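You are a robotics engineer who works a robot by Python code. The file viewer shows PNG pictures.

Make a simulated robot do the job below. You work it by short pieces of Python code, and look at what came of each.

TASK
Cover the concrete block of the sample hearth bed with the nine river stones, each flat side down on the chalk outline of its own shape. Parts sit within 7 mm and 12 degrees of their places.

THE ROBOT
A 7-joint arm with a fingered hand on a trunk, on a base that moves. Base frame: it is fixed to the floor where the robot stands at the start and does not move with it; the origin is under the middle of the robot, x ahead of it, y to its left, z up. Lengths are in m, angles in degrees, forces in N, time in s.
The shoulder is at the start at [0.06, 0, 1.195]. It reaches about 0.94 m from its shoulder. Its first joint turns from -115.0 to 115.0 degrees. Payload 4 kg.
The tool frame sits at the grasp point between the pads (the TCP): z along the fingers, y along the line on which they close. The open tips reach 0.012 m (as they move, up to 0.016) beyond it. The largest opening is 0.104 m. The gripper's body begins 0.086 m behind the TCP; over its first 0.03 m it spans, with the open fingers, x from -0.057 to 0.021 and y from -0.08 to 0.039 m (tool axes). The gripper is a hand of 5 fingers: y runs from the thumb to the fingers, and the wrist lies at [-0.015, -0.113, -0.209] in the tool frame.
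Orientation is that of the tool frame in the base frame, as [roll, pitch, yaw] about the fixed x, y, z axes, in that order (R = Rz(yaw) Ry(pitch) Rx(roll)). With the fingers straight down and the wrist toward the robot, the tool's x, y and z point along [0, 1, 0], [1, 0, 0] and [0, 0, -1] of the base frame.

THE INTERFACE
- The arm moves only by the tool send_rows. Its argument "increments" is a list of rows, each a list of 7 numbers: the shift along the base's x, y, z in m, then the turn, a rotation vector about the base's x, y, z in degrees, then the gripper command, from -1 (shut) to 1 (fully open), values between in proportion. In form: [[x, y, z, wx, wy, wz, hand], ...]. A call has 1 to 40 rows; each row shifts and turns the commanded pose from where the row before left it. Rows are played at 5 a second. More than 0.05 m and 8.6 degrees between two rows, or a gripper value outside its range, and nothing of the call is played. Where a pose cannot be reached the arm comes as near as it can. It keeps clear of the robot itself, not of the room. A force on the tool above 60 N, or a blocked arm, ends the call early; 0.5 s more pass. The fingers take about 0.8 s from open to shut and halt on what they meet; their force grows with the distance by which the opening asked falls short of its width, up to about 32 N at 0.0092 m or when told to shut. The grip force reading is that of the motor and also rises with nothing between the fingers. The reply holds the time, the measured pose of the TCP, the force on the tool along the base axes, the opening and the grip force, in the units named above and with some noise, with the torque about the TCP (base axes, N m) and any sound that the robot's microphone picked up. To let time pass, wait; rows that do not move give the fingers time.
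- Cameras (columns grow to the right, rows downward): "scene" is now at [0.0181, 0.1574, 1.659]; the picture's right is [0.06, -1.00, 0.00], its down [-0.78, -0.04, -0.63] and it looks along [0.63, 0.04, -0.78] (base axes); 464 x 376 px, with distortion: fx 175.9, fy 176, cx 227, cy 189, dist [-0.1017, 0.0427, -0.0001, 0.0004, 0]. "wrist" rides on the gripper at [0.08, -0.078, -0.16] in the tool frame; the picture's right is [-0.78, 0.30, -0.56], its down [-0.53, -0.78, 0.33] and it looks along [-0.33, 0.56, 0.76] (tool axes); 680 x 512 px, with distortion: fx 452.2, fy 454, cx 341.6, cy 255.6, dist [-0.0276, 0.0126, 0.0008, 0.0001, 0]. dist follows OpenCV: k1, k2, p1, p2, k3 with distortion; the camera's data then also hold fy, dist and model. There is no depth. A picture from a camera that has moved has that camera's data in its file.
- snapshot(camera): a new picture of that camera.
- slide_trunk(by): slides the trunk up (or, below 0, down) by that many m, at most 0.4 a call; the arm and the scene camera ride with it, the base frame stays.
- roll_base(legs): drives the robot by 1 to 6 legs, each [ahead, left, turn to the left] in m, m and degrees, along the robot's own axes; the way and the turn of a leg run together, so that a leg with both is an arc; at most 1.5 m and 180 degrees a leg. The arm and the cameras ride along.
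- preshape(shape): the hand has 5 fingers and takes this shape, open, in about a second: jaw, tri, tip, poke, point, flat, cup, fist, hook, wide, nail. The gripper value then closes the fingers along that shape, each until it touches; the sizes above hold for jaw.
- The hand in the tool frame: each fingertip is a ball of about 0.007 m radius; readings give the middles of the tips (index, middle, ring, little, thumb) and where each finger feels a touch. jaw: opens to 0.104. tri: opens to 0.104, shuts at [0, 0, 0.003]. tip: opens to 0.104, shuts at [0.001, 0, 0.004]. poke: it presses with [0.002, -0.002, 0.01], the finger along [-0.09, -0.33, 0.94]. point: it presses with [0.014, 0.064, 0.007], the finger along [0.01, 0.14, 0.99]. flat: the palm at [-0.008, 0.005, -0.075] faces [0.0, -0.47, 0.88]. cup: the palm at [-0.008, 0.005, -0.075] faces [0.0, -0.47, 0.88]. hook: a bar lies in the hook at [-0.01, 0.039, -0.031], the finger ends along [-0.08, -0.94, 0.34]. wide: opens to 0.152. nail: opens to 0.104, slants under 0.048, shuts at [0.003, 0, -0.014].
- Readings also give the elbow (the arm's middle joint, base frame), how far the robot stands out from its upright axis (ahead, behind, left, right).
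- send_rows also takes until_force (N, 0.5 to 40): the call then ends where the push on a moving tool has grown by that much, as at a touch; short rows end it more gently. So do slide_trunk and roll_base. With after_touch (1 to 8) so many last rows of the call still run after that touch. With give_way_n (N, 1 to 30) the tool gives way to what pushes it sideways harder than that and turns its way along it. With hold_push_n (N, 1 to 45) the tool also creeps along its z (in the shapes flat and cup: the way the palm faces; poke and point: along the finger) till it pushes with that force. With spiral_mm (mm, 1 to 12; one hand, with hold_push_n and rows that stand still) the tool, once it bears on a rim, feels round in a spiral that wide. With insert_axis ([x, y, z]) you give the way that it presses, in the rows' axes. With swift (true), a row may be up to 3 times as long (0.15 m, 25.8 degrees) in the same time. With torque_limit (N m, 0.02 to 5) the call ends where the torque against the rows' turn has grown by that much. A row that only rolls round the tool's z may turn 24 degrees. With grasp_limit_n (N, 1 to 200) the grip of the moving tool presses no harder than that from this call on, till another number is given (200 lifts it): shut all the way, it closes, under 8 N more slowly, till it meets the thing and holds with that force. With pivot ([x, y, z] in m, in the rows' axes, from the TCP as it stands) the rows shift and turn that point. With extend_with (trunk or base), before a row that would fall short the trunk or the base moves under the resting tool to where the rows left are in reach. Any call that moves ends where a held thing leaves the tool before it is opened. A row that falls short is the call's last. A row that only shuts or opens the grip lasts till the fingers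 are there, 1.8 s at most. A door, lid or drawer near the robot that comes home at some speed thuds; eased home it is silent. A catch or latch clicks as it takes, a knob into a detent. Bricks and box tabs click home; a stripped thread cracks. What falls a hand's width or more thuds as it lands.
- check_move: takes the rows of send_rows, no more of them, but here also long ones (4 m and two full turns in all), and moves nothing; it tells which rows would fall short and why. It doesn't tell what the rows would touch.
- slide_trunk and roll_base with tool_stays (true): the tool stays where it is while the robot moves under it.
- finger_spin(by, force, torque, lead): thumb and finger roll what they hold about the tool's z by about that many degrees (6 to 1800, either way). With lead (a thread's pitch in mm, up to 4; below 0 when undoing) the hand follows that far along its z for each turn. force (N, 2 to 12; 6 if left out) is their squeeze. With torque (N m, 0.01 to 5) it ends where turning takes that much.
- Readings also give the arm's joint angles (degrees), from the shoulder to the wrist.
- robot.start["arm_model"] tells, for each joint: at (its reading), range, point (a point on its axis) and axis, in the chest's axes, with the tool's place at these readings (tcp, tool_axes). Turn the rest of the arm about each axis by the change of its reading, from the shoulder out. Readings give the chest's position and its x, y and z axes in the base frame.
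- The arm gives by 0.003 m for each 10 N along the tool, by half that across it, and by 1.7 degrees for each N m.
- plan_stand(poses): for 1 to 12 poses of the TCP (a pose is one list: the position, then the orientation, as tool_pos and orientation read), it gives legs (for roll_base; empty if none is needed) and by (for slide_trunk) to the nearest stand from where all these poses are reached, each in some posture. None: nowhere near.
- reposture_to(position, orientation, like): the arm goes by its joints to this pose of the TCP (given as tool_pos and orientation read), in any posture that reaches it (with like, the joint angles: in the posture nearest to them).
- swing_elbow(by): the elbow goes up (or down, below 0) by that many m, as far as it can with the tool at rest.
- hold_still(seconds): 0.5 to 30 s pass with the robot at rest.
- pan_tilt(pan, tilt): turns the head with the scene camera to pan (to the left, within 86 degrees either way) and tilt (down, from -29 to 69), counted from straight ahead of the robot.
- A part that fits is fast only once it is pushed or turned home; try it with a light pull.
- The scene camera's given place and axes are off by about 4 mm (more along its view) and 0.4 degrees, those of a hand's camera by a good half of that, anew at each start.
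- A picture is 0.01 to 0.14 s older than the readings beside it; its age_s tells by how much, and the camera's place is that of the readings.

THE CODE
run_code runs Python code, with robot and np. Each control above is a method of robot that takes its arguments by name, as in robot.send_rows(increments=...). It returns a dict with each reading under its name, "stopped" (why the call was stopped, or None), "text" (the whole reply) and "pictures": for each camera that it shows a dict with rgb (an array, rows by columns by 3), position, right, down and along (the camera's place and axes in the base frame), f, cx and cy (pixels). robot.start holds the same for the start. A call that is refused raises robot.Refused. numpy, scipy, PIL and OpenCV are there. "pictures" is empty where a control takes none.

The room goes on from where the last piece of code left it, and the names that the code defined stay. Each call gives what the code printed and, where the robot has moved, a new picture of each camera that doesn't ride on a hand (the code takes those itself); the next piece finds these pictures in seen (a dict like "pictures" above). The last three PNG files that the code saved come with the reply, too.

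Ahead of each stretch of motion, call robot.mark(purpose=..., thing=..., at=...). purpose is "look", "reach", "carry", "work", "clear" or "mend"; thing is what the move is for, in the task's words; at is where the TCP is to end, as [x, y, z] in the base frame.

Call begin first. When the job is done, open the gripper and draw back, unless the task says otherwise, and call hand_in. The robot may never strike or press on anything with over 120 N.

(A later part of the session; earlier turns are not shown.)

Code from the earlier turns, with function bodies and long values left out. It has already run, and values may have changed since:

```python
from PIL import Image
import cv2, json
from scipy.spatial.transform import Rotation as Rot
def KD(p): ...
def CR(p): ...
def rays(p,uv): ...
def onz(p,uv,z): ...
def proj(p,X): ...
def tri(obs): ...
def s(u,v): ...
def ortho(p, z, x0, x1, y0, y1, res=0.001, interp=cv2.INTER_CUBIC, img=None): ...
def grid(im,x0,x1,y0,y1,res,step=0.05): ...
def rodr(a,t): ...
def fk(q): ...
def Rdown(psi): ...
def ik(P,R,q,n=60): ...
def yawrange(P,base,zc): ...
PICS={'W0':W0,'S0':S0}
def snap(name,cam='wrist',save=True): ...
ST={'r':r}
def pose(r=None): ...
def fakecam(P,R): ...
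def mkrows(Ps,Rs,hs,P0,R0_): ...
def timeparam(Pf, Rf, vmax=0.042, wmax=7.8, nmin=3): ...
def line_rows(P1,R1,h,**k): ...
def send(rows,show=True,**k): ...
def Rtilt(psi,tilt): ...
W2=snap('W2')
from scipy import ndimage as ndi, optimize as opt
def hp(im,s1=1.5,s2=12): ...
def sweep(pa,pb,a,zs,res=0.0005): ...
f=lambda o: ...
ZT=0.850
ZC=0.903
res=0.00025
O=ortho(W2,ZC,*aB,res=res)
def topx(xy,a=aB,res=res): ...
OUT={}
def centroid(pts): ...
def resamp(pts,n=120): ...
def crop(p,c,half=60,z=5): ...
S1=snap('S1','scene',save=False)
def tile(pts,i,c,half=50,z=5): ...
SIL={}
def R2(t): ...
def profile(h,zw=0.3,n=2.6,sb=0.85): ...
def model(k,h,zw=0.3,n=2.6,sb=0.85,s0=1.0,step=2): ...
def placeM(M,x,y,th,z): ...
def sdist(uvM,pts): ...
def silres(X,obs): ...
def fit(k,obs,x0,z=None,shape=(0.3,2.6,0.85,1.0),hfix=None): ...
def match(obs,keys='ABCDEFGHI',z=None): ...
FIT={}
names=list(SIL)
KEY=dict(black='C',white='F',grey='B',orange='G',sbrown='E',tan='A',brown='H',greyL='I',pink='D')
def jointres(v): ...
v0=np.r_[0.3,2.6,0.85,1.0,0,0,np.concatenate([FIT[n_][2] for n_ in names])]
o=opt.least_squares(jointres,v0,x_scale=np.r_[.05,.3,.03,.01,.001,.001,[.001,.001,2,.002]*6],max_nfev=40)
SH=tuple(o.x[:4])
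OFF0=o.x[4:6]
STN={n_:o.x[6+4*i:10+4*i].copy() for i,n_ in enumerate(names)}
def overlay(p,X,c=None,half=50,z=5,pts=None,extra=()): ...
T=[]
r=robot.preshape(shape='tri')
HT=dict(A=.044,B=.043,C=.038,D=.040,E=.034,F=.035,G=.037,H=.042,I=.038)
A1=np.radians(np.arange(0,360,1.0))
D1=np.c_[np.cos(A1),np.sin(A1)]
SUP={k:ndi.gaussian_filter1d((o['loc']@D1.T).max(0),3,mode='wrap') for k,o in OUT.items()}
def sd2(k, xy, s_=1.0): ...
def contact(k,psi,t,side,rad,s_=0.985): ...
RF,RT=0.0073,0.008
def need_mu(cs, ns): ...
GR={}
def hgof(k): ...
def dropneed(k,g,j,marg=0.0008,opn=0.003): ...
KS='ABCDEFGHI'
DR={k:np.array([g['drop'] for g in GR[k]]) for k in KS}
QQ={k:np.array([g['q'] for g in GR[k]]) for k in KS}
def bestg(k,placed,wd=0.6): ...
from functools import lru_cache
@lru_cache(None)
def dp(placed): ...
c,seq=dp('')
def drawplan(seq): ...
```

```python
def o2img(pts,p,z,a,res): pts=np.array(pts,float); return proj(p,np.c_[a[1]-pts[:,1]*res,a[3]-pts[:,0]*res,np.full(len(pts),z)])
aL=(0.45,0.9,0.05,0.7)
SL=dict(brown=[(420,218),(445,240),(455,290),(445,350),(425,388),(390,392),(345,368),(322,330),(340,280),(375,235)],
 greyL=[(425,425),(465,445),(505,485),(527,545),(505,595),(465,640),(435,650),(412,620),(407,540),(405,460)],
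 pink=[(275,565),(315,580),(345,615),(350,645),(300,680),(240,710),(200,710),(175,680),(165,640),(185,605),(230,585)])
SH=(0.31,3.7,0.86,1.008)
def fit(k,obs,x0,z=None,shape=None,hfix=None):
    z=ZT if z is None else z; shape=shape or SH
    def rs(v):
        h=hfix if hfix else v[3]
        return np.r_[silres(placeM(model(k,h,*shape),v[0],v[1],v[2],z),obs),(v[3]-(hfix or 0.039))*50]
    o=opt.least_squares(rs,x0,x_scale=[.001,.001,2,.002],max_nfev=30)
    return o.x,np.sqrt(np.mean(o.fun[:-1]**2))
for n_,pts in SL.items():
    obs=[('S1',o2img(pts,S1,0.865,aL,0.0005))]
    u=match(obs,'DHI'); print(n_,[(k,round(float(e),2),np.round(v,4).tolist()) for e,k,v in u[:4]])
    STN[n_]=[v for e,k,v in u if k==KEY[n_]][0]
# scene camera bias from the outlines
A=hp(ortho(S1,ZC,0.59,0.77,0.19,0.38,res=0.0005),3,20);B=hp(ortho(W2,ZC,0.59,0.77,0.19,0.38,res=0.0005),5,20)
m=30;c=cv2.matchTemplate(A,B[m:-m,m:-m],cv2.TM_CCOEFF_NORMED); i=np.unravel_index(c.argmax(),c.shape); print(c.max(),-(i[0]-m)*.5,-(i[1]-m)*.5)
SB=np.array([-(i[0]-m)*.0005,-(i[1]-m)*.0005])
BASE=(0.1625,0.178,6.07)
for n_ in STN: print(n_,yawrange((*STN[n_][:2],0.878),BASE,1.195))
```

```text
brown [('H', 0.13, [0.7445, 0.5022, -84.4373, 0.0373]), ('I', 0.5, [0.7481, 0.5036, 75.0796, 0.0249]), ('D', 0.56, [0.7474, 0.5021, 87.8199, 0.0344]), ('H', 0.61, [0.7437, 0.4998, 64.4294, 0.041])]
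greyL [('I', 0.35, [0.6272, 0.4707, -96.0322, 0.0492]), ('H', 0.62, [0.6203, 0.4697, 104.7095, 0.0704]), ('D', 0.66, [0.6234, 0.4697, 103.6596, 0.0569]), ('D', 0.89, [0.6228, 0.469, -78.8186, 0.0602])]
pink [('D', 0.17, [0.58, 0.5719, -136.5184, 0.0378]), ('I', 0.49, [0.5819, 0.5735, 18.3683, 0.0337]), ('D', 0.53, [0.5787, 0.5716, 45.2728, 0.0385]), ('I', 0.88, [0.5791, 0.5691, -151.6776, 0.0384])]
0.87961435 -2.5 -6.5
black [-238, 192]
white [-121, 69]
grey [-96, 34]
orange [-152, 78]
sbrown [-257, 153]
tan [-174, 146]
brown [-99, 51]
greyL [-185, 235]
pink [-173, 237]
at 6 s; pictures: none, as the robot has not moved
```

```python
for n_ in SL: STN[n_][:2]-=SB
NAME={v:k for k,v in KEY.items()}
HT.update(H=0.040,I=0.042,D=0.039)
SHO=np.array([0.1629+0.059*0.9944,0.1777+0.059*0.1058,1.195])
def wristd(P,psi): return np.linalg.norm(np.array(P)+Rdown(psi)@np.array([-0.015,-0.113,-0.209])-SHO)
PROF={j:profile(HT[j],0.31,3.6,0.86)[4:] for j in KS}
def clear3(j,P,z,rad):
    # min 3-D clearance of spheres (local xy P, height z over base) to stone j
    v=P@D1.T; best=np.full(len(P),1.0)
    pr=PROF[j]; ss=np.interp(np.linspace(0,len(pr)-1,20),np.arange(len(pr)),pr[:,0]); zz=np.interp(np.linspace(0,len(pr)-1,20),np.arange(len(pr)),pr[:,1])
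    for s_,z_ in zip(ss,zz):
        d=(v[:,::2]-SUP[j][::2]*s_).max(1); dz=np.clip(z-z_,0,None)
        best=np.minimum(best,np.where(dz>0,np.hypot(np.clip(d,0,None),dz),d)-rad)
    return best.min()
def spheres(g,hg,opn):
    sg=np.array([-1,1,1])[:,None]; cs=g['cs']; u=g['u']
    P=np.r_[cs,cs+sg*u*opn,cs+sg*u*(opn+0.004)]; z=np.r_[[hg]*6,[hg+0.013]*3]; rad=np.array([RT,RF,RF]*3)
    return P,z,rad
for k in KS:
    x,y,th,h=STN[NAME[k]]
    for g in GR[k]:
        P,z,rad=spheres(g,hgof(k),0.003)
        g['cl']=np.array([0.03 if j==k or np.linalg.norm(OUT[j]['c']-OUT[k]['c'])>0.125 else clear3(j,P+OUT[k]['c']-OUT[j]['c'],z,rad) for j in KS])
        P,z,rad=spheres(g,hgof(k),0.008); Pw=P@R2(th).T+[x,y]
        g['pk']=np.array([0.03 if j==k or np.linalg.norm(STN[NAME[j]][:2]-[x,y])>0.14 else clear3(j,(Pw-STN[NAME[j]][:2])@R2(STN[NAME[j]][2]),z,rad) for j in KS])
        g['wd']=max(wristd([x,y,0.879],g['psi']+th),wristd([*OUT[k]['c'],0.93],g['psi']))
        rimy=0.425+(Pw[:,0]-0.62)*0.06
        g['rimc']=(Pw[:,1]-rimy-0.02).min() if y>0.3 else 0.05
CL={k:np.array([g['cl'] for g in GR[k]]) for k in KS}; PK={k:np.array([g['pk'] for g in GR[k]]) for k in KS}
def setup(wreach=3):
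    global QQ
    QQ={k:np.array([(g['mu']/15)**2+(g['dev'].max()/28)**2+(g['t']/0.005)**2+(g['dl']/0.006)**2+max(0,g['w']-0.078)/0.007+(wreach if g['wd']>0.69 else 0)+(5 if g['rimc']<0 else 0) for g in GR[k]]) for k in KS}
def bestg(k,placed):
    idx=[KS.index(j) for j in placed]; rest=[i for i,j in enumerate(KS) if j not in placed]
    d=CL[k][:,idx].min(1) if idx else np.full(len(QQ[k]),0.03); pk=PK[k][:,rest].min(1)
    c=QQ[k]+np.clip(0.004-d,0,None)*1000*0.6+np.clip(0.001-d,0,None)*1000*1.0+np.clip(0.005-pk,0,None)*1000; i=c.argmin(); return c[i],i,d[i]
def show(seq):
    for k,i,d in seq:
        g=GR[k][i]; th=STN[NAME[k]][2]
        print(k,NAME[k],'psi',(g['psi']+180)%360-180,'pick',round((g['psi']+th+180)%360-180),'t',round(g['t'],3),'mu',g['mu'],'dev',g['dev'].round(),'w',round(g['w'],3),'dl',round(g['dl'],3),'clear',round(d*1000,1),'wd',round(g['wd'],3))
setup(3); dp.cache_clear(); c,seq=dp(''); print(c); show(seq); drawplan(seq)
for k in KS:
    c1,i,d=bestg(k,''); c2,rest=dp(k); print(k,round(c1+c2,1),''.join(r_[0] for r_ in rest))
```

```text
18.82030820336655
F white psi 95 pick -72 t 0.0 mu 5 dev [9. 2. 2.] w 0.039 dl 0.0 clear 30.0 wd 0.593
E sbrown psi 170 pick -60 t -0.002 mu 5 dev [ 7. 13. 11.] w 0.053 dl 0.002 clear 13.6 wd 0.567
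B grey psi -100 pick 3 t 0.0 mu 10 dev [9. 0. 8.] w 0.051 dl 0.001 clear 8.3 wd 0.642
A tan psi 170 pick 121 t 0.0 mu 15 dev [14.  7. 10.] w 0.043 dl 0.003 clear 26.3 wd 0.681
C black psi 0 pick 159 t 0.0 mu 10 dev [11. 10.  6.] w 0.073 dl 0.001 clear 8.7 wd 0.593
G orange psi -70 pick -65 t -0.006 mu 20 dev [20. 11. 14.] w 0.059 dl 0.004 clear 4.1 wd 0.538
I greyL psi 75 pick -21 t 0.004 mu 20 dev [21.  8. 16.] w 0.085 dl 0.004 clear 4.8 wd 0.45
H brown psi 150 pick 66 t 0.002 mu 10 dev [11.  4.  9.] w 0.053 dl 0.002 clear 10.4 wd 0.548
D pink psi 95 pick -42 t -0.002 mu 25 dev [23. 20.  2.] w 0.081 dl 0.002 clear 1.1 wd 0.541
A 21.6 HDEBFIGC
B 21.9 CFEAGIHD
C 21.7 ABFEGIHD
D 21.0 AEBFHIGC
E 19.8 FBACGIHD
F 18.8 EBACGIHD
G 21.1 EFBACIHD
H 21.6 ADEBFIGC
I 25.3 EFBAGCHD
at 6 s; pictures: a.png
```

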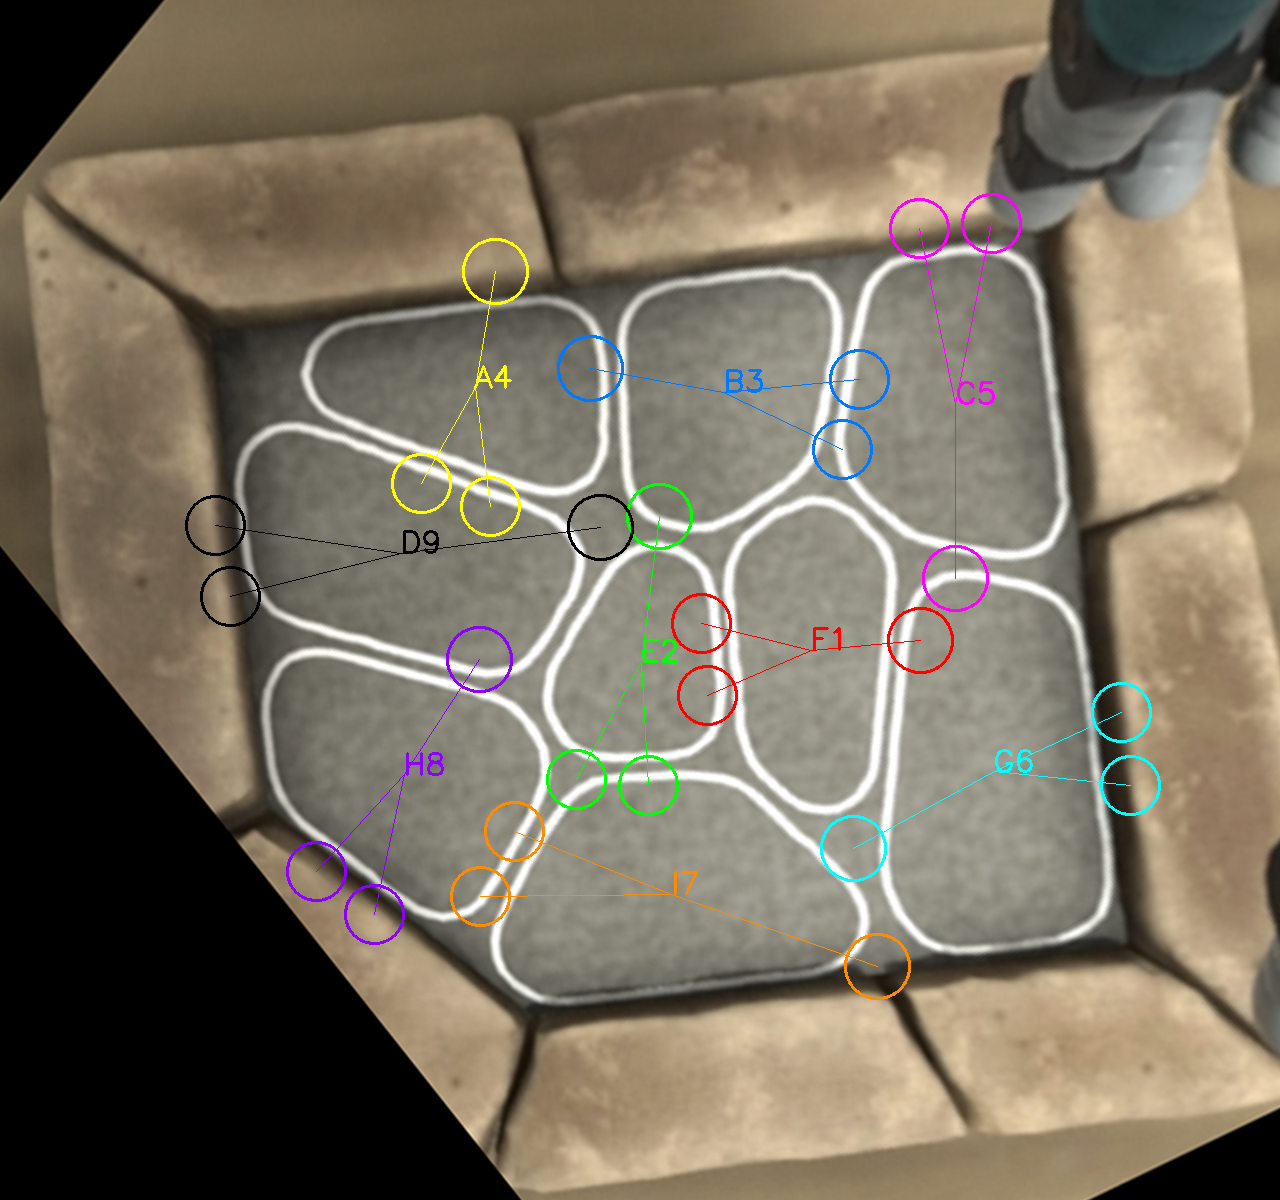

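```python
def az(xy): return np.degrees(np.arctan2(xy[1]-SHO[1],xy[0]-SHO[0]))
def costs(k,placed):
    idx=[KS.index(j) for j in placed]; rest=[i for i,j in enumerate(KS) if j not in placed]
    d=CL[k][:,idx].min(1) if idx else np.full(len(QQ[k]),0.03); pk=PK[k][:,rest].min(1)
    return QQ[k]+np.clip(0.004-d,0,None)*600+np.clip(0.001-d,0,None)*1000+np.clip(0.005-pk,0,None)*1000,d
@lru_cache(None)
def options(k,placed):
    c,d=costs(k,placed); out=[]; ps=np.array([g['psi'] for g in GR[k]]); th=STN[NAME[k]][2]
    for b in range(0,360,30):
        m=np.where((ps>=b)&(ps<b+30))[0]
        if not len(m): continue
        i=m[c[m].argmin()]
        if c[i]>c.min()+3: continue
        for pl in (ps[i],ps[i]-360):
            if abs(pl-az(OUT[k]['c']))>185: continue
            for pk in (pl+th,pl+th-360,pl+th+360):
                if abs(pk-az(STN[NAME[k]][:2]))>185: continue
                out.append((c[i]+abs(pk-pl)/100,i,d[i],pk,pl))
    return out
def beam(start='',psi0=6):
    B_={(start,psi0):(0,())}
    for n_ in range(9-len(start)):
        N={}
        for (placed,ps),(c,seq) in B_.items():
            for k in KS:
                if k in placed: continue
                for c1,i,d,pk,pl in options(k,placed):
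                    key=(''.join(sorted(placed+k)),pl); cc=c+c1+max(0,abs(pk-ps)-50)/100
                    if key not in N or N[key][0]>cc: N[key]=(cc,seq+((k,i,d,pk,pl),))
        B_=N
    return sorted(B_.values(),key=lambda t:t[0])
res_=beam()
for c,seq in res_[:3]:
    print(c,[(k,round(pk),int(pl)) for k,i,d,pk,pl in seq]); show([s_[:3] for s_ in seq])
drawplan([s_[:3] for s_ in res_[0][1]])
```

```text
31.892555771746157 [('F', -72, 95), ('E', 125, -5), ('B', 3, -100), ('A', -54, -5), ('C', 4, -155), ('G', -65, -70), ('I', -21, 75), ('H', 61, 145), ('D', -42, 95)]
F white psi 95 pick -72 t 0.0 mu 5 dev [9. 2. 2.] w 0.039 dl 0.0 clear 30.0 wd 0.593
E sbrown psi -5 pick 125 t -0.002 mu 10 dev [ 6. 28. 24.] w 0.05 dl 0.0 clear 4.3 wd 0.641
B grey psi -100 pick 3 t 0.0 mu 10 dev [9. 0. 8.] w 0.051 dl 0.001 clear 8.3 wd 0.642
A tan psi -5 pick -54 t 0.0 mu 15 dev [13. 11.  7.] w 0.043 dl 0.003 clear 22.1 wd 0.497
C black psi -155 pick 4 t 0.0 mu 5 dev [ 2. 22. 28.] w 0.078 dl 0.002 clear 10.8 wd 0.611
G orange psi -70 pick -65 t -0.006 mu 20 dev [20. 11. 14.] w 0.059 dl 0.004 clear 4.1 wd 0.538
I greyL psi 75 pick -21 t 0.004 mu 20 dev [21.  8. 16.] w 0.085 dl 0.004 clear 4.8 wd 0.45
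H brown psi 145 pick 61 t 0.002 mu 10 dev [15.  0.  5.] w 0.053 dl 0.001 clear 7.1 wd 0.541
D pink psi 95 pick -42 t -0.002 mu 25 dev [23. 20.  2.] w 0.081 dl 0.002 clear 1.1 wd 0.541
32.86669940071371 [('F', -72, 95), ('E', 125, -5), ('B', 3, -100), ('A', -54, -5), ('I', -21, 75), ('H', 66, 150), ('C', 159, 0), ('D', -42, 95), ('G', -65, -70)]
F white psi 95 pick -72 t 0.0 mu 5 dev [9. 2. 2.] w 0.039 dl 0.0 clear 30.0 wd 0.593
E sbrown psi -5 pick 125 t -0.002 mu 10 dev [ 6. 28. 24.] w 0.05 dl 0.0 clear 4.3 wd 0.641
B grey psi -100 pick 3 t 0.0 mu 10 dev [9. 0. 8.] w 0.051 dl 0.001 clear 8.3 wd 0.642
A tan psi -5 pick -54 t 0.0 mu 15 dev [13. 11.  7.] w 0.043 dl 0.003 clear 22.1 wd 0.497
I greyL psi 75 pick -21 t 0.0 mu 20 dev [ 9. 10. 17.] w 0.086 dl 0.004 clear 15.7 wd 0.45
H brown psi 150 pick 66 t 0.002 mu 10 dev [11.  4.  9.] w 0.053 dl 0.002 clear 10.4 wd 0.548
C black psi 0 pick 159 t 0.0 mu 10 dev [11. 10.  6.] w 0.073 dl 0.001 clear 8.7 wd 0.593
D pink psi 95 pick -42 t -0.002 mu 25 dev [23. 20.  2.] w 0.081 dl 0.002 clear 1.1 wd 0.541
G orange psi -70 pick -65 t -0.002 mu 20 dev [21. 11. 14.] w 0.058 dl 0.004 clear -0.5 wd 0.538
33.704323519248724 [('D', 28, 165), ('E', 105, -25), ('A', -149, -100), ('B', -42, -145), ('F', 3, 170), ('C', 159, 0), ('G', -65, -70), ('H', -19, 65), ('I', 14, 110)]
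D pink psi 165 pick 28 t 0.0 mu 5 dev [5. 1. 3.] w 0.047 dl 0.0 clear 30.0 wd 0.603
E sbrown psi -25 pick 105 t 0.002 mu 5 dev [ 5. 21. 28.] w 0.053 dl 0.001 clear 14.8 wd 0.63
A tan psi -100 pick -149 t -0.002 mu 5 dev [ 2. 13.  5.] w 0.075 dl 0.002 clear 9.9 wd 0.662
B grey psi -145 pick -42 t -0.002 mu 10 dev [ 2. 14.  4.] w 0.058 dl 0.001 clear 8.5 wd 0.617
F white psi 170 pick 3 t 0.004 mu 20 dev [17. 14. 30.] w 0.073 dl 0.003 clear 4.7 wd 0.577
C black psi 0 pick 159 t 0.0 mu 10 dev [11. 10.  6.] w 0.073 dl 0.001 clear 8.7 wd 0.593
G orange psi -70 pick -65 t -0.006 mu 20 dev [20. 11. 14.] w 0.059 dl 0.004 clear 4.1 wd 0.538
H brown psi 65 pick -19 t -0.002 mu 5 dev [ 1. 29.  8.] w 0.072 dl 0.004 clear 5.9 wd 0.551
I greyL psi 110 pick 14 t 0.002 mu 25 dev [24. 30. 23.] w 0.082 dl 0.001 clear -0.5 wd 0.441
at 6 s; pictures: a.png
```

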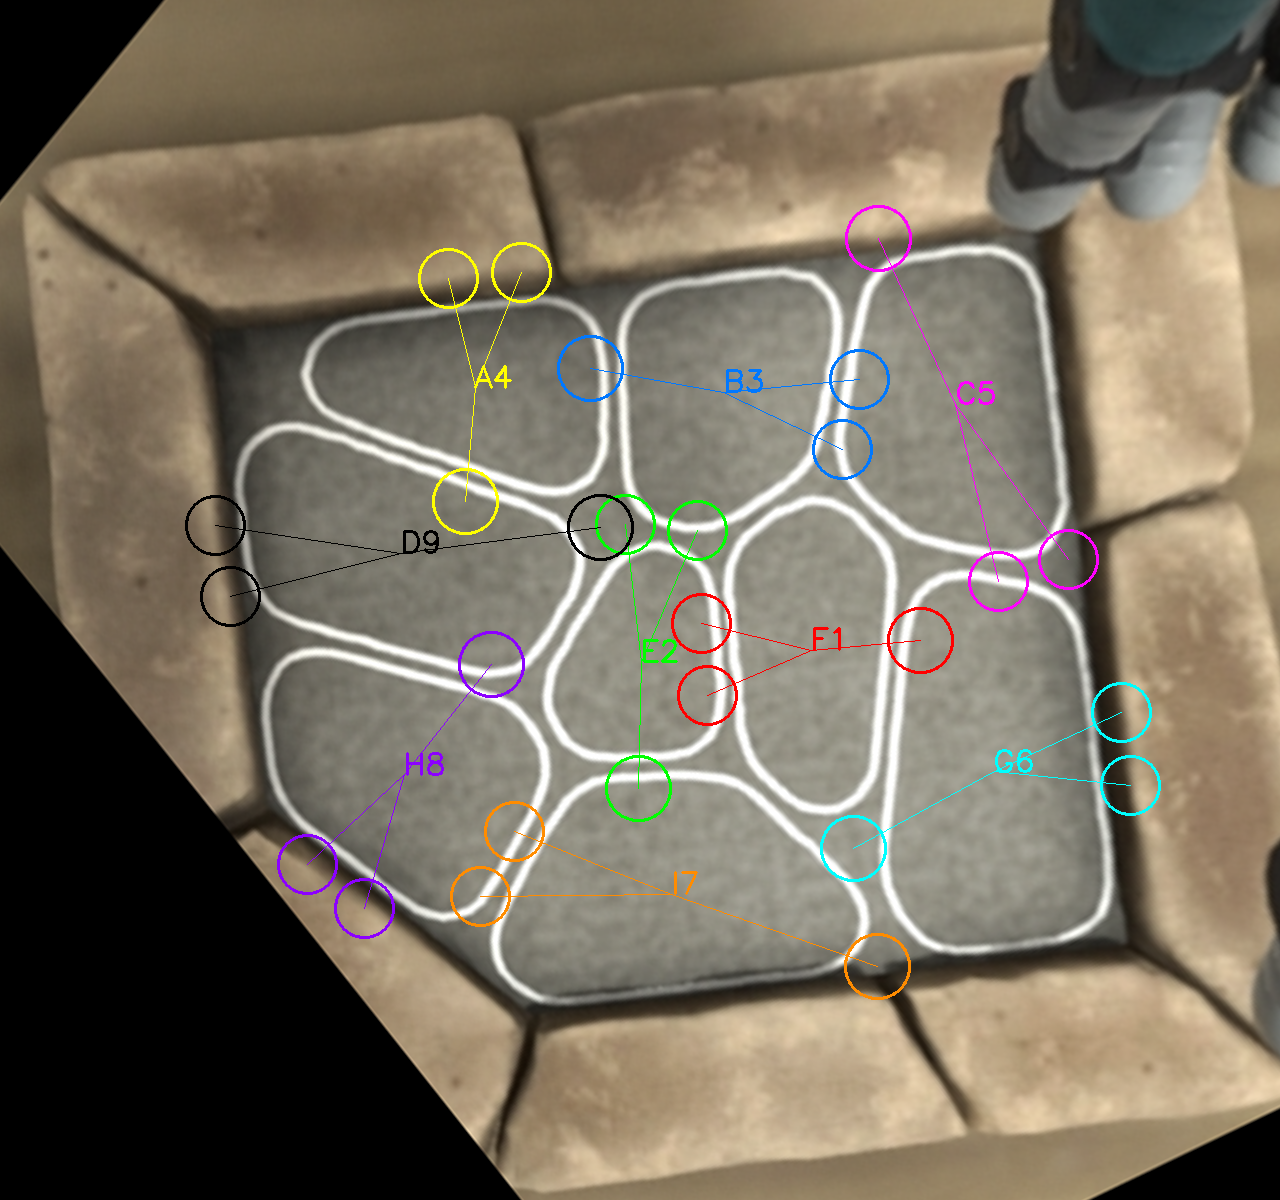

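```python
PLAN={k:dict(g=GR[k][i],pk=pk,pl=pl) for k,i,d,pk,pl in res_[0][1]}
def hcmd(w): return float(np.clip(w/0.102*2-1,-1,1))
def curpsi(R): return np.degrees(np.arctan2(-R[0,0],R[1,0]))
ST['psi']=6.0; ST['h']=1.0
def path_rows(wps,psi1,h1=None,rot=(0.0,1.0),hw=(0.2,0.7),blend=0.03,Rend=None,**k):
    """wps: corner points after the present one; corners are rounded; the yaw goes to psi1 (unwrapped)"""
    P0,R0_=pose(); ps0=curpsi(R0_); ps0+=360*round((ST['psi']-ps0)/360)
    W=[P0]+[np.array(w,float) for w in wps]; seg=[W[0][None]]
    bl=np.broadcast_to(blend,(max(1,len(W)-2),))
    for i in range(1,len(W)-1):
        a,b,c=W[i-1],W[i],W[i+1]; la,lc=np.linalg.norm(b-a),np.linalg.norm(c-b)
        s_=b+(a-b)/la*min(bl[i-1],la*(0.9 if i==1 else 0.5)); e=b+(c-b)/lc*min(bl[i-1]*2,lc*(0.9 if i==len(W)-2 else 0.5))
        t=np.linspace(0,1,30)[:,None]; seg.append((1-t)**2*s_+2*t*(1-t)*b+t*t*e)
    seg.append(W[-1][None]); Q=np.concatenate(seg); d=np.r_[0,np.cumsum(np.linalg.norm(np.diff(Q,axis=0),axis=1)+1e-9)]
    t=np.linspace(0,1,1200); Pf=np.stack([np.interp(t*d[-1],d,Q[:,j]) for j in range(3)],1)
    u=np.clip((t-rot[0])/(rot[1]-rot[0]),0,1); u=ndi.gaussian_filter1d(u,25,mode='nearest'); u=(u-u[0])/(u[-1]-u[0])
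    d0=Rot.from_matrix(Rdown(ps0).T@R0_).as_rotvec(); d1=np.zeros(3) if Rend is None else Rot.from_matrix(Rdown(psi1).T@Rend).as_rotvec()
    Rf=np.array([Rdown(ps0+(psi1-ps0)*x) for x in u])@Rot.from_rotvec(np.outer(1-u,d0)+np.outer(u,d1)).as_matrix()
    i=timeparam(Pf,Rf,**k); h0=ST['h']; h1=h0 if h1 is None else h1
    hs=h0+(h1-h0)*np.clip((t[i]-hw[0])/(hw[1]-hw[0]),0,1)
    return mkrows(Pf[i],Rf[i],hs,P0,R0_),Pf[i]
def go(rows,psi1,check=True,**k):
    if check:
        c=robot.check_move(increments=rows)['text']
        if not c.startswith('every row is in reach'): print('NOT MOVED',c); return None
    r=send(rows,**k); ST['psi']=psi1; ST['h']=rows[-1][6]; return r
def graspxy(k,st=None):
    g=PLAN[k]['g']; x,y,th,h=STN[NAME[k]] if st is None else st
    u=g['u']; w=np.array([-u[1],u[0]]); l0,l1,l2=g['l']
    loc=g['t']*w+u*((l1+l2)/2-l0)/2
    psi=g['psi']+th; psi+=360*round((PLAN[k]['pk']-psi)/360)
    return np.array([x,y])+R2(th)@loc,psi,loc
xy,psi,loc=graspxy('F'); print(xy,psi,loc)
Pg=[*xy,0.935]
robot.mark(purpose="reach",thing="white river stone",at=[*map(float,xy),0.879])
rows,Pp=path_rows([[xy[0]-0.01,xy[1]+0.02,0.99],Pg],psi,hcmd(0.062),rot=(0,0.9))
print(len(rows)); r=go(rows,psi); print(r['fingertips'])
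p=snap('F1')
x,y,th,h=STN['white']; X=placeM(model('F',h,*SH),x,y,th,ZT)
Image.fromarray(overlay(p,X,half=130,z=4)).save('a.png')
```

```text
[ 0.83739469 -0.05433274] -72.07759490289257 [ 2.56192145e-05 -2.92828962e-04]
13
{'clock': 8.9, 'stopped': None, 'tool_pos': [0.8365, -0.0559, 0.936], 'orientation': [-179.7, 0.1, 18.1], 'ft_force': [0.7, 0.1, -1.0], 'grip_width': 0.0622, 'grasp_force': 0.0, 'joint angles': [-6.9, 73.9, -53.7, 67.3, 28.2, 36.4, 50.0]}
[[0.0095, 0.0383, 0.0036], [-0.0101, 0.0398, 0.0038], [-0.025, -0.0069, -0.0549], [-0.0365, -0.0081, -0.0619], [0.0002, -0.0392, 0.0034]]
at 9 s; pictures: scene, F1.png, a.png
```

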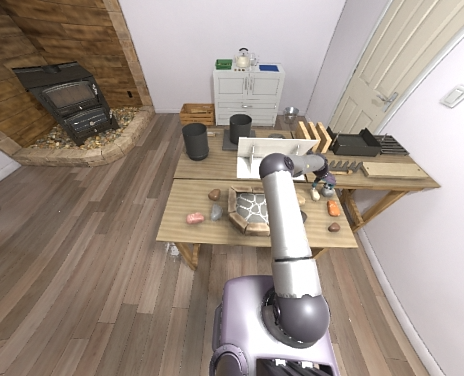

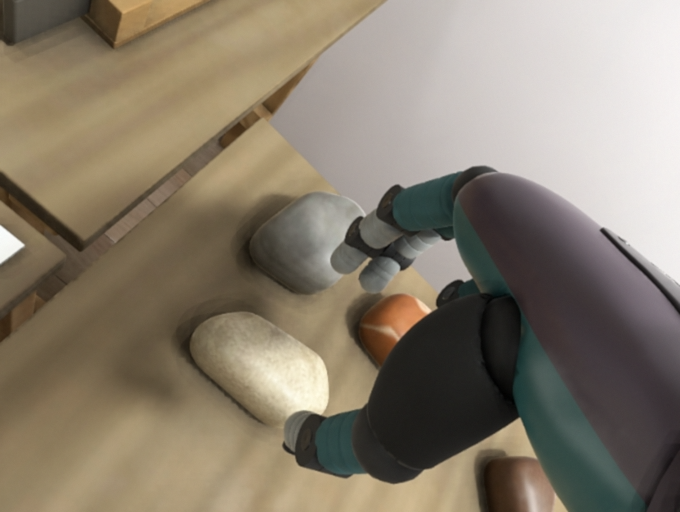

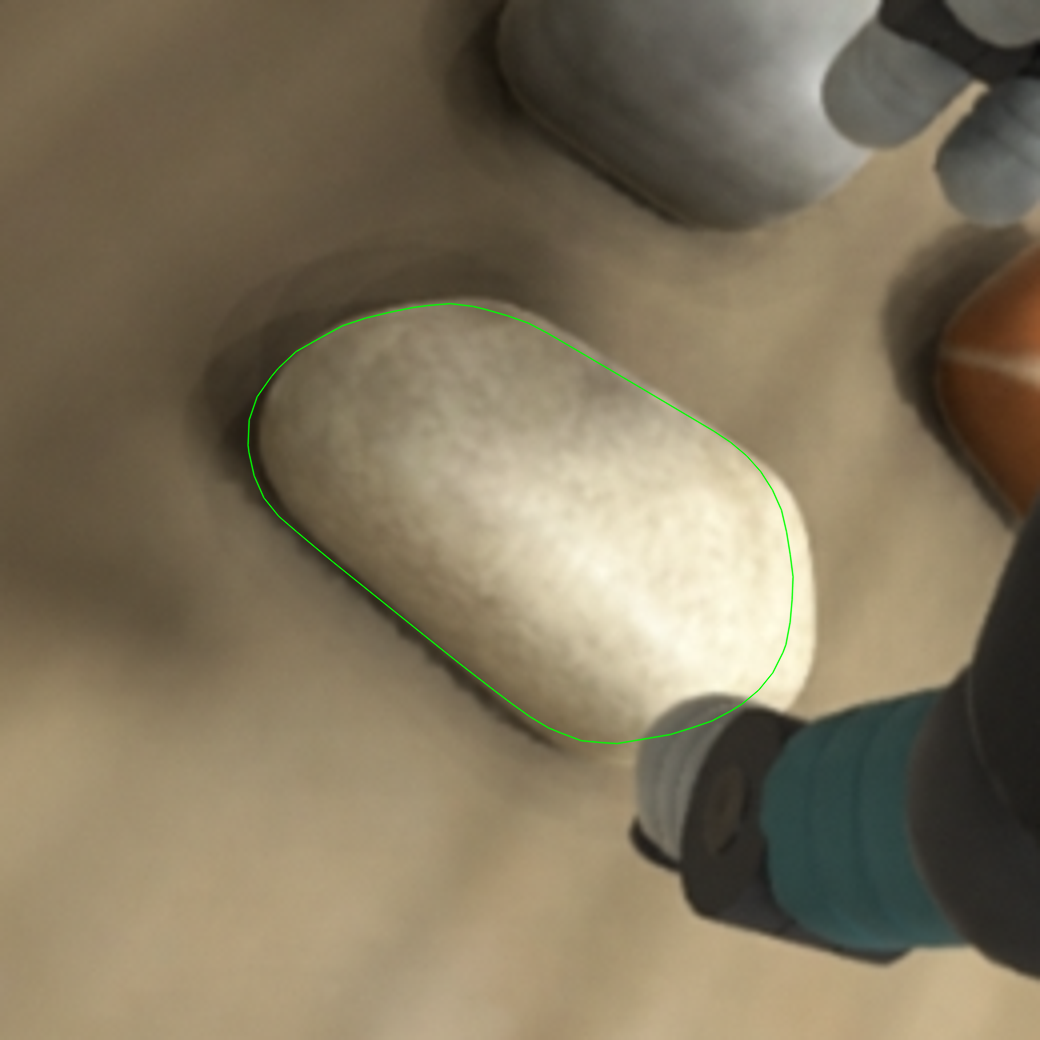

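```python
LAST={}
def view(pn,X,name='a.png',half=130,z=4,extra=(),pts=None,c=None,gain=1.0):
    p=PICS[pn]; uv=proj(p,X)
    if c is None: c=np.round((uv.min(0)+uv.max(0))/2).astype(int)
    LAST[pn]=(np.array(c),half,z)
    if gain!=1.0:
        p=dict(p); p['rgb']=(255*(p['rgb']/255.)**(1/gain)).astype(np.uint8)
    Image.fromarray(overlay(p,X,c,half,z,pts,extra)).save(name)
def unv(pn,pts):
    c,half,z=LAST[pn]; return (np.array(pts,float)+.5)/z-.5+c-half
view('F1',X)
pts=unv('F1',[(260,440),(272,390),(305,348),(370,316),(450,298),(500,300),(550,325),(630,373),(720,425),(775,465),(805,520),(817,600),(812,665),(795,708),(600,758),(555,735),(480,678),(400,612),(320,545),(275,495)])
obs=[('F1',pts)]
for d in (0,180):
    print(fit('F',obs,STN['white']+[0,0,d,0]), fit('F',obs+SIL['white'][1:],STN['white']+[0,0,d,0]))
v,e=fit('F',obs,STN['white'])
view('F1',placeM(model('F',v[3],*SH),*v[:3],ZT),pts=pts)
# fingertips as seen
P_,R_=pose(); tips=np.array(r['fingertips'])@R_.T+P_; print(proj(p,tips).round(1))
im=crop(p,(370,350),150,4).copy()
for t_,rad in zip(tips[[0,1,4]],(0.007,0.007,0.007)):
    q=(proj(p,t_)[0]-np.array([220,200])+.5)*4; d=(t_-p['position'])@p['along']; cv2.circle(im,tuple(q.round().astype(int)),int(rad/d*452*4),(255,0,0),1)
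Image.fromarray(im).save('b.png')
```

```text
(array([ 8.35807717e-01, -5.43663092e-02, -1.70085988e+02,  4.16355348e-02]), np.float64(1.2470795102454588)) (array([ 8.35883071e-01, -5.43138296e-02, -1.69772830e+02,  4.12869294e-02]), np.float64(1.3202205328586785))
(array([ 0.83709093, -0.05348205, 10.48136733,  0.04217515]), np.float64(3.8566760776178834)) (array([ 0.83717241, -0.0534302 , 10.49045274,  0.04212217]), np.float64(3.2135081820418128))
[[339.  260.9]
 [371.2 280.2]
 [473.7 363.3]
 [512.6 378.9]
 [297.5 434.4]]
at 9 s; pictures: a.png, b.png
```

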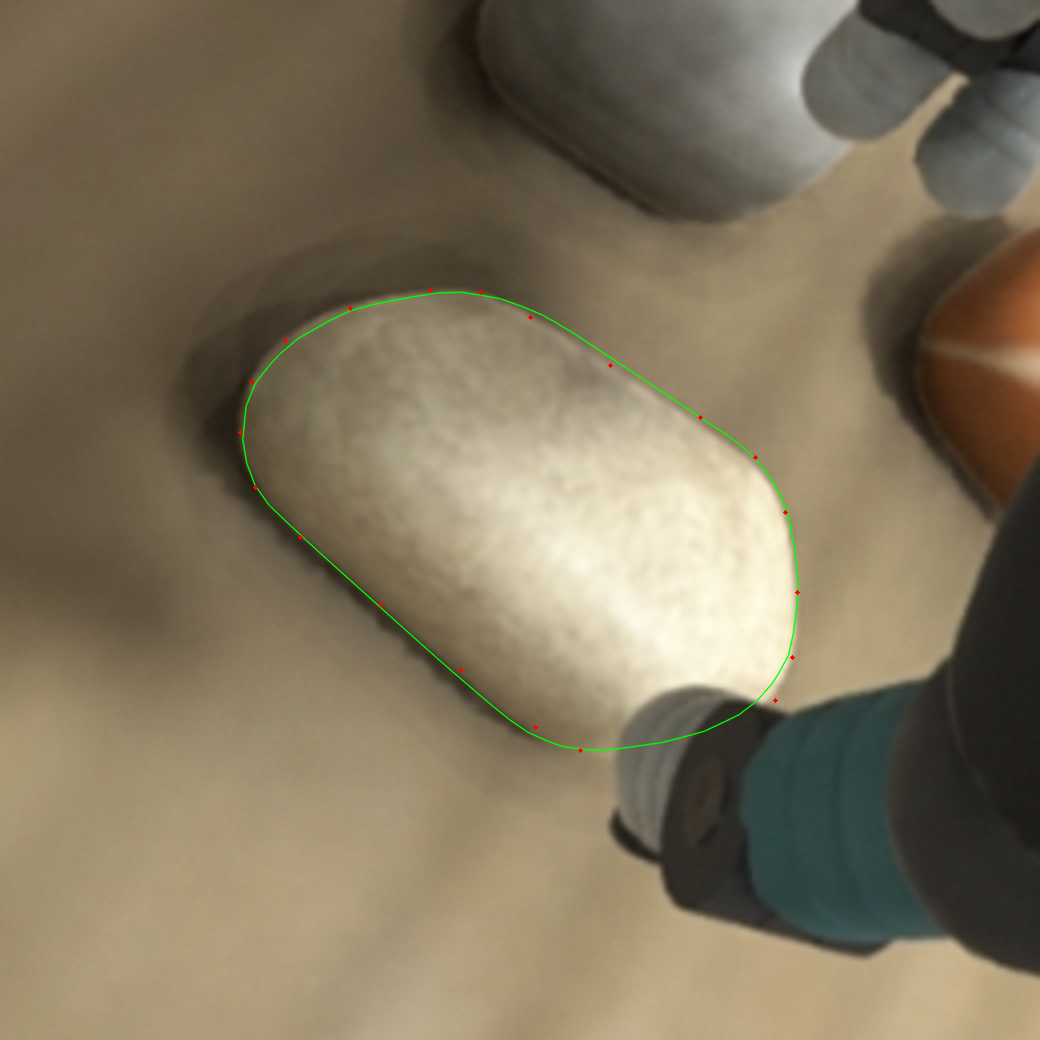

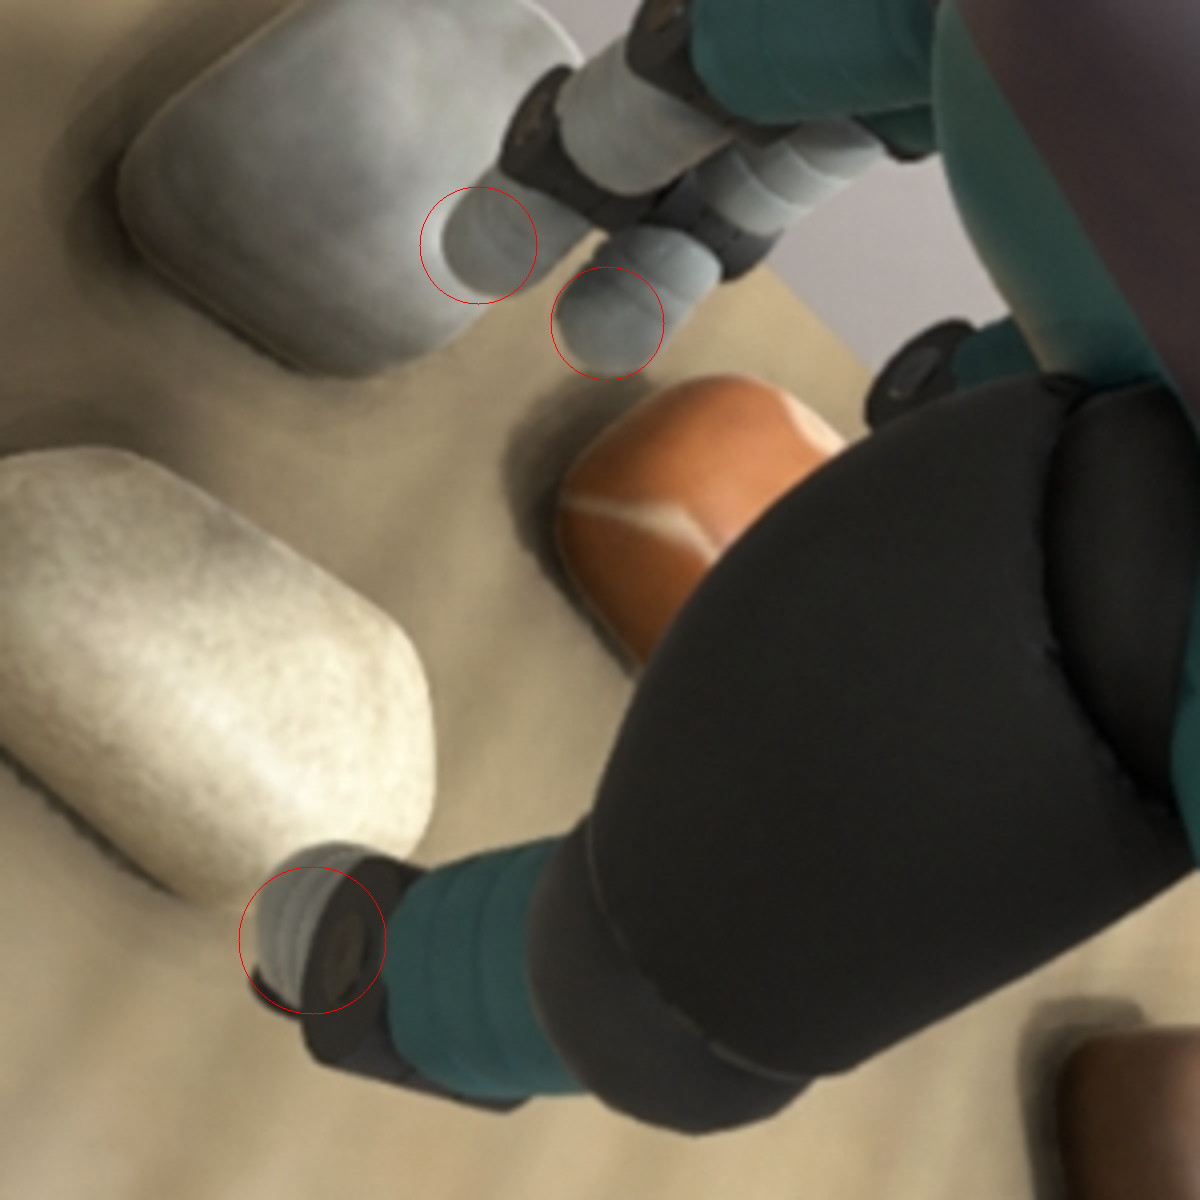

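```python
STN['white']=v.copy(); SIL['white'].append(('F1',pts))
def grasp(k,hg,force=18):
    xy,psi,loc=graspxy(k); Pg=np.array([*xy,ZT+hg+0.0036]); P0,_=pose()
    rows,_=path_rows([[xy[0],xy[1],P0[2]-0.015],Pg],psi,None,rot=(0,0.4),blend=0.01,vmax=0.02)
    rows.append([0,0,0,0,0,0,-1.0])
    r=go(rows,psi,grasp_limit_n=force); print(r['text'])
    PLAN[k]['Pg']=pose(); PLAN[k]['hg']=hg
    return r
r=grasp('F',0.021)
p=snap('F2',save=False); x,y,th,h=STN['white']; view('F2',placeM(model('F',h,*SH),x,y,th,ZT))
```

```text
{'clock': 12.3, 'stopped': None, 'tool_pos': [0.8355, -0.0548, 0.8744], 'orientation': [179.7, 0.2, 15.0], 'ft_force': [1.1, -1.2, 0.5], 'grip_width': 0.0303, 'grasp_force': 17.9, 'joint angles': [-6.8, 81.8, -53.9, 63.5, 29.0, 35.6, 57.5]}
clock: 12.3
tool_pos: [0.8355, -0.0548, 0.8744]
orientation: [179.7, 0.2, 15.0]
ft_force: [1.1, -1.2, 0.5]
wrist_torque: [-0.04, -0.01, -0.03]
grip_width: 0.0303
grasp_force: 17.9
shape: tri
fingertips: [[0.0077, 0.0219, 0.0049], [-0.0095, 0.0222, 0.0034], [-0.0259, -0.0072, -0.0613], [-0.0356, -0.007, -0.0673], [0.0, -0.0247, 0.0034]]
touch: [[0.0079, 0.0178, 0.005], [-0.0087, 0.0171, 0.004], -, -, [-0.0011, -0.0207, 0.0039]]
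joint angles: [-6.8, 81.8, -53.9, 63.5, 29.0, 35.6, 57.5]
elbow: [0.5569, 0.2582, 1.2472]
joints allow a turn about the tool's z of: [50.0, -150.0]
trunk travel left (down, up): [-0.775, 0.215]
robot x, y, heading: [0.1621, 0.1802, 6.1]
stands out: [0.678, 0.276, 0.276, 0.362]
chest position: [0.165, 0.1763, 1.1945]
chest axes: [[0.9944, 0.1058, -0.0023], [-0.1058, 0.9944, -0.0002], [0.0023, 0.0004, 1.0]]
head pan, tilt: [3.3, 51.1]
at 12 s; pictures: scene, a.png
```

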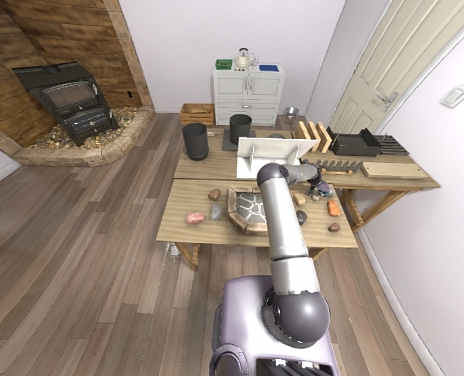

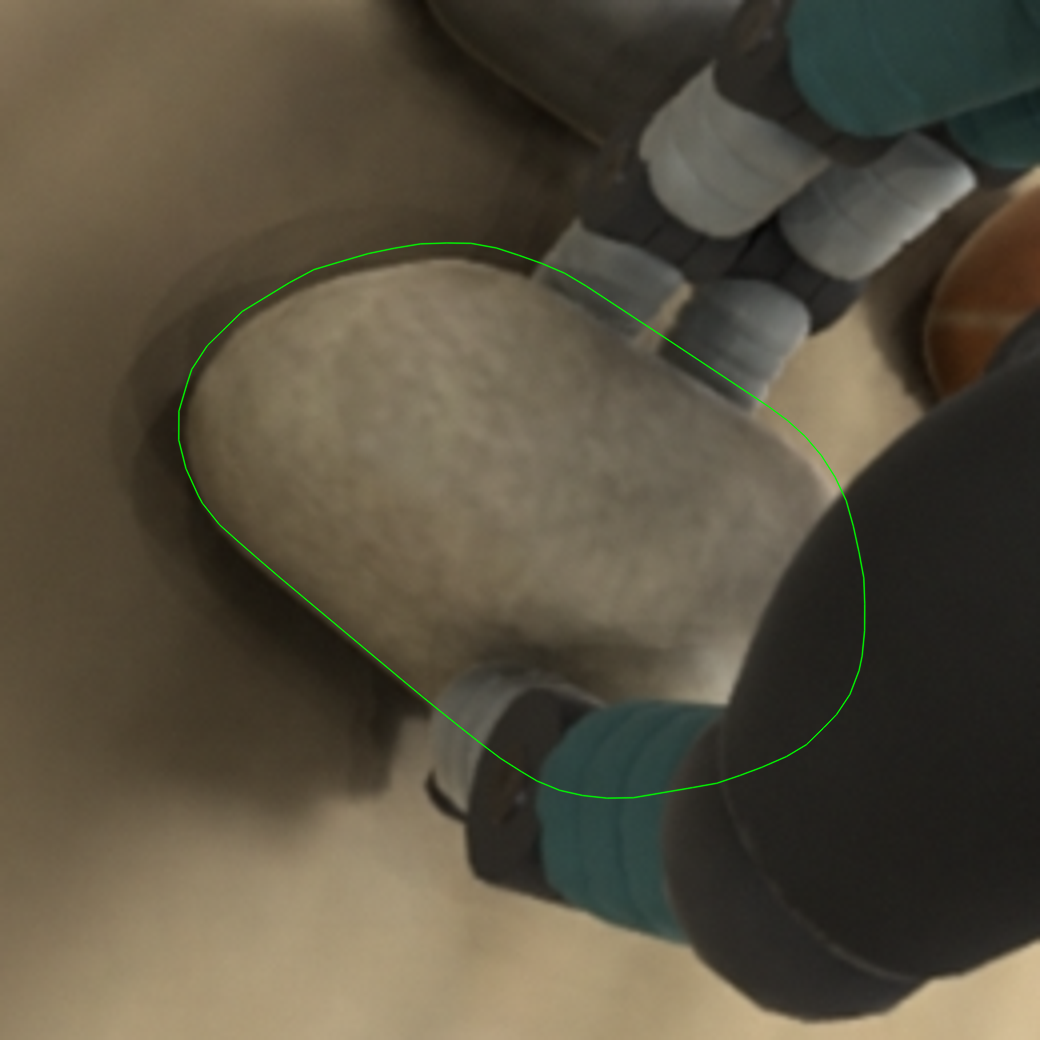

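```python
BIAS={k:np.zeros(2) for k in KS}
def placepose(k):
    # from the stone's pose in the tool (Rs,ts: model -> tool) to the TCP pose that sets it on its outline
    Rs,ts=PLAN[k]['inh']; R=Rs.T; P=np.r_[OUT[k]['c']+BIAS[k],ZC]-R@ts
    psi=curpsi(R); psi+=360*round((PLAN[k]['pl']-psi)/360)
    return P,R,psi
def setinh(k,dy=0.0):
    P,R=PLAN[k]['Pg']; x,y,th,h=STN[NAME[k]]
    Rs=R.T@Rot.from_euler('z',th,degrees=True).as_matrix(); ts=R.T@(np.array([x,y,ZT])-P)+[0,dy,0]
    PLAN[k]['inh']=(Rs,ts); PLAN[k]['inh0']=(Rs,ts)
def heldX(k,P=None,R=None):
    if P is None: P,R=pose()
    Rs,ts=PLAN[k]['inh']; M=model(k,STN[NAME[k]][3],*PLAN[k].get('sh',SH)); return (M@Rs.T+ts)@R.T+P
def carry(k,above=0.03,ztop=0.995,rot=(0.1,0.93),thing=None):
    P,R,psi=placepose(k); P0,_=pose()
    robot.mark(purpose="carry",thing=thing or NAME[k]+" river stone",at=P.tolist())
    rows,_=path_rows([[P0[0],P0[1],ztop],[P[0],P[1],max(ztop,P[2]+above+0.01)],P+[0,0,above]],psi,None,rot=rot,blend=[0.06,0.015])
    print(len(rows)); return go(rows,psi)
def outl3(k,z=None): return np.c_[OUT[k]['poly'],np.full(len(OUT[k]['poly']),ZC if z is None else z)]
setinh('F',-0.0014)
r=carry('F'); print(r['fingertips'],r.get('touch'))
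p=snap('F3',save=False); view('F3',heldX('F'),extra=[outl3(k) for k in KS],half=170,z=3)
```

```text
25
{'clock': 18.6, 'stopped': None, 'tool_pos': [0.6689, 0.2391, 0.9582], 'orientation': [-179.8, -0.4, -174.9], 'ft_force': [0.7, -0.2, -1.7], 'grip_width': 0.0287, 'grasp_force': 18.0, 'joint angles': [49.3, 62.0, 54.5, 94.4, -13.4, 48.1, -91.1]}
[[0.0091, 0.022, 0.0037], [-0.0095, 0.0222, 0.0034], [-0.0255, -0.0042, -0.0661], [-0.0366, -0.0066, -0.0713], [0.0, -0.0247, 0.0034]] [[0.0097, 0.0168, 0.0052], [-0.0087, 0.018, 0.0044], None, None, [0.0007, -0.0203, 0.003]]
at 19 s; pictures: scene, a.png
```

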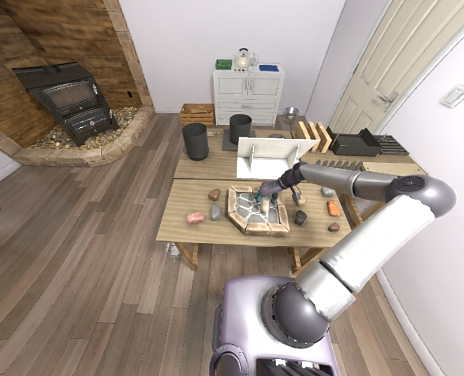

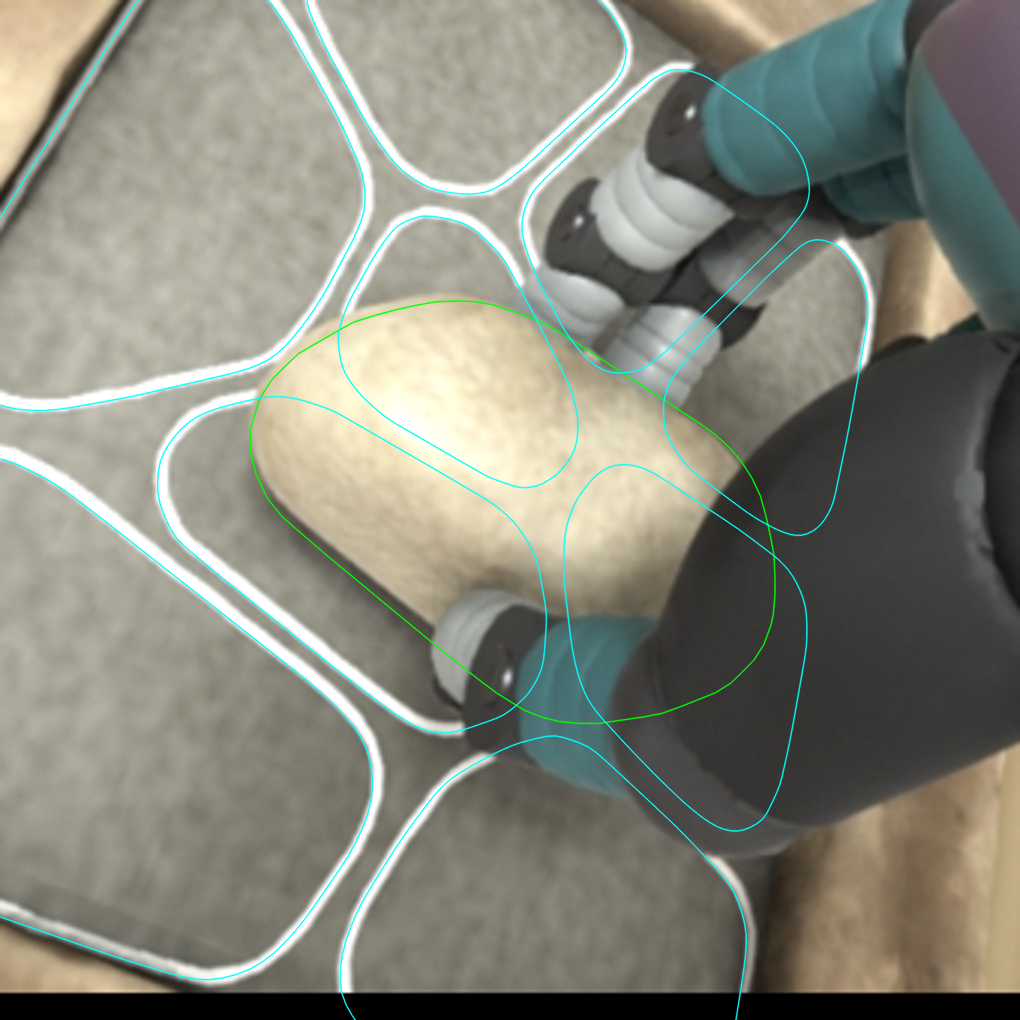

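```python
pts3=unv('F3',[(252,435),(258,395),(285,352),(335,317),(390,298),(440,293),(490,302),(535,322),(600,362),(690,412),(730,445),(745,468),(430,622),(380,585),(320,537),(270,490)])
pts2=unv('F2',[(185,430),(200,375),(250,318),(320,280),(400,262),(460,258),(520,275),(650,350),(760,410),(810,455),(830,490),(425,695),(370,655),(300,595),(230,525),(195,478)])
a2=crop(PICS['F2'],(310,335),110,4).copy(); a3=crop(PICS['F3'],(310,335),110,4).copy()
a2=(255*(a2/255.)**0.6).astype(np.uint8)
for im in (a2,a3):
    for pts,col in((pts2,(255,0,0)),(pts3,(0,0,255))):
        for q in (pts-np.array([200,225])+.5)*4-.5: cv2.circle(im,tuple(q.round().astype(int)),2,col,-1)
Image.fromarray(np.hstack([a2,a3])).save('a.png')
def fitshape(k,obs,x0,z=None):
    z=ZT if z is None else z
    def rs(v): return np.r_[silres(placeM(model(k,v[3],v[4],v[5],0.86,v[6]),v[0],v[1],v[2],z),obs),(v[3]-0.039)*200,(v[4]-0.31)*10,(v[5]-3.3)*1,(v[6]-1.005)*100]
    o=opt.least_squares(rs,np.r_[x0,0.31,3.3,1.005],x_scale=[.001,.001,2,.002,.05,.3,.01],max_nfev=40); return o.x,np.sqrt(np.mean(o.fun[:-4]**2))
print(fitshape('F',[SIL['white'][-1]],STN['white']))
print(fitshape('F',[('F2',pts2)],STN['white']))
print(fitshape('F',SIL['white'][1:],STN['white']))
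```

```text
(array([ 8.35446016e-01, -5.48899719e-02, -1.69249365e+02,  3.67325062e-02,
        3.76218387e-01,  4.27557963e+00,  1.02603395e+00]), np.float64(0.881191516231608))
(array([ 8.34635554e-01, -5.47582626e-02, -1.69776802e+02,  4.04251780e-02,
        2.89596243e-01,  3.18997877e+00,  1.00801620e+00]), np.float64(0.6350388436406998))
(array([ 8.35775681e-01, -5.44657052e-02, -1.69095870e+02,  3.61114546e-02,
        4.49498273e-01,  4.51448017e+00,  1.02047639e+00]), np.float64(1.0588908364188987))
at 19 s; pictures: a.png
```

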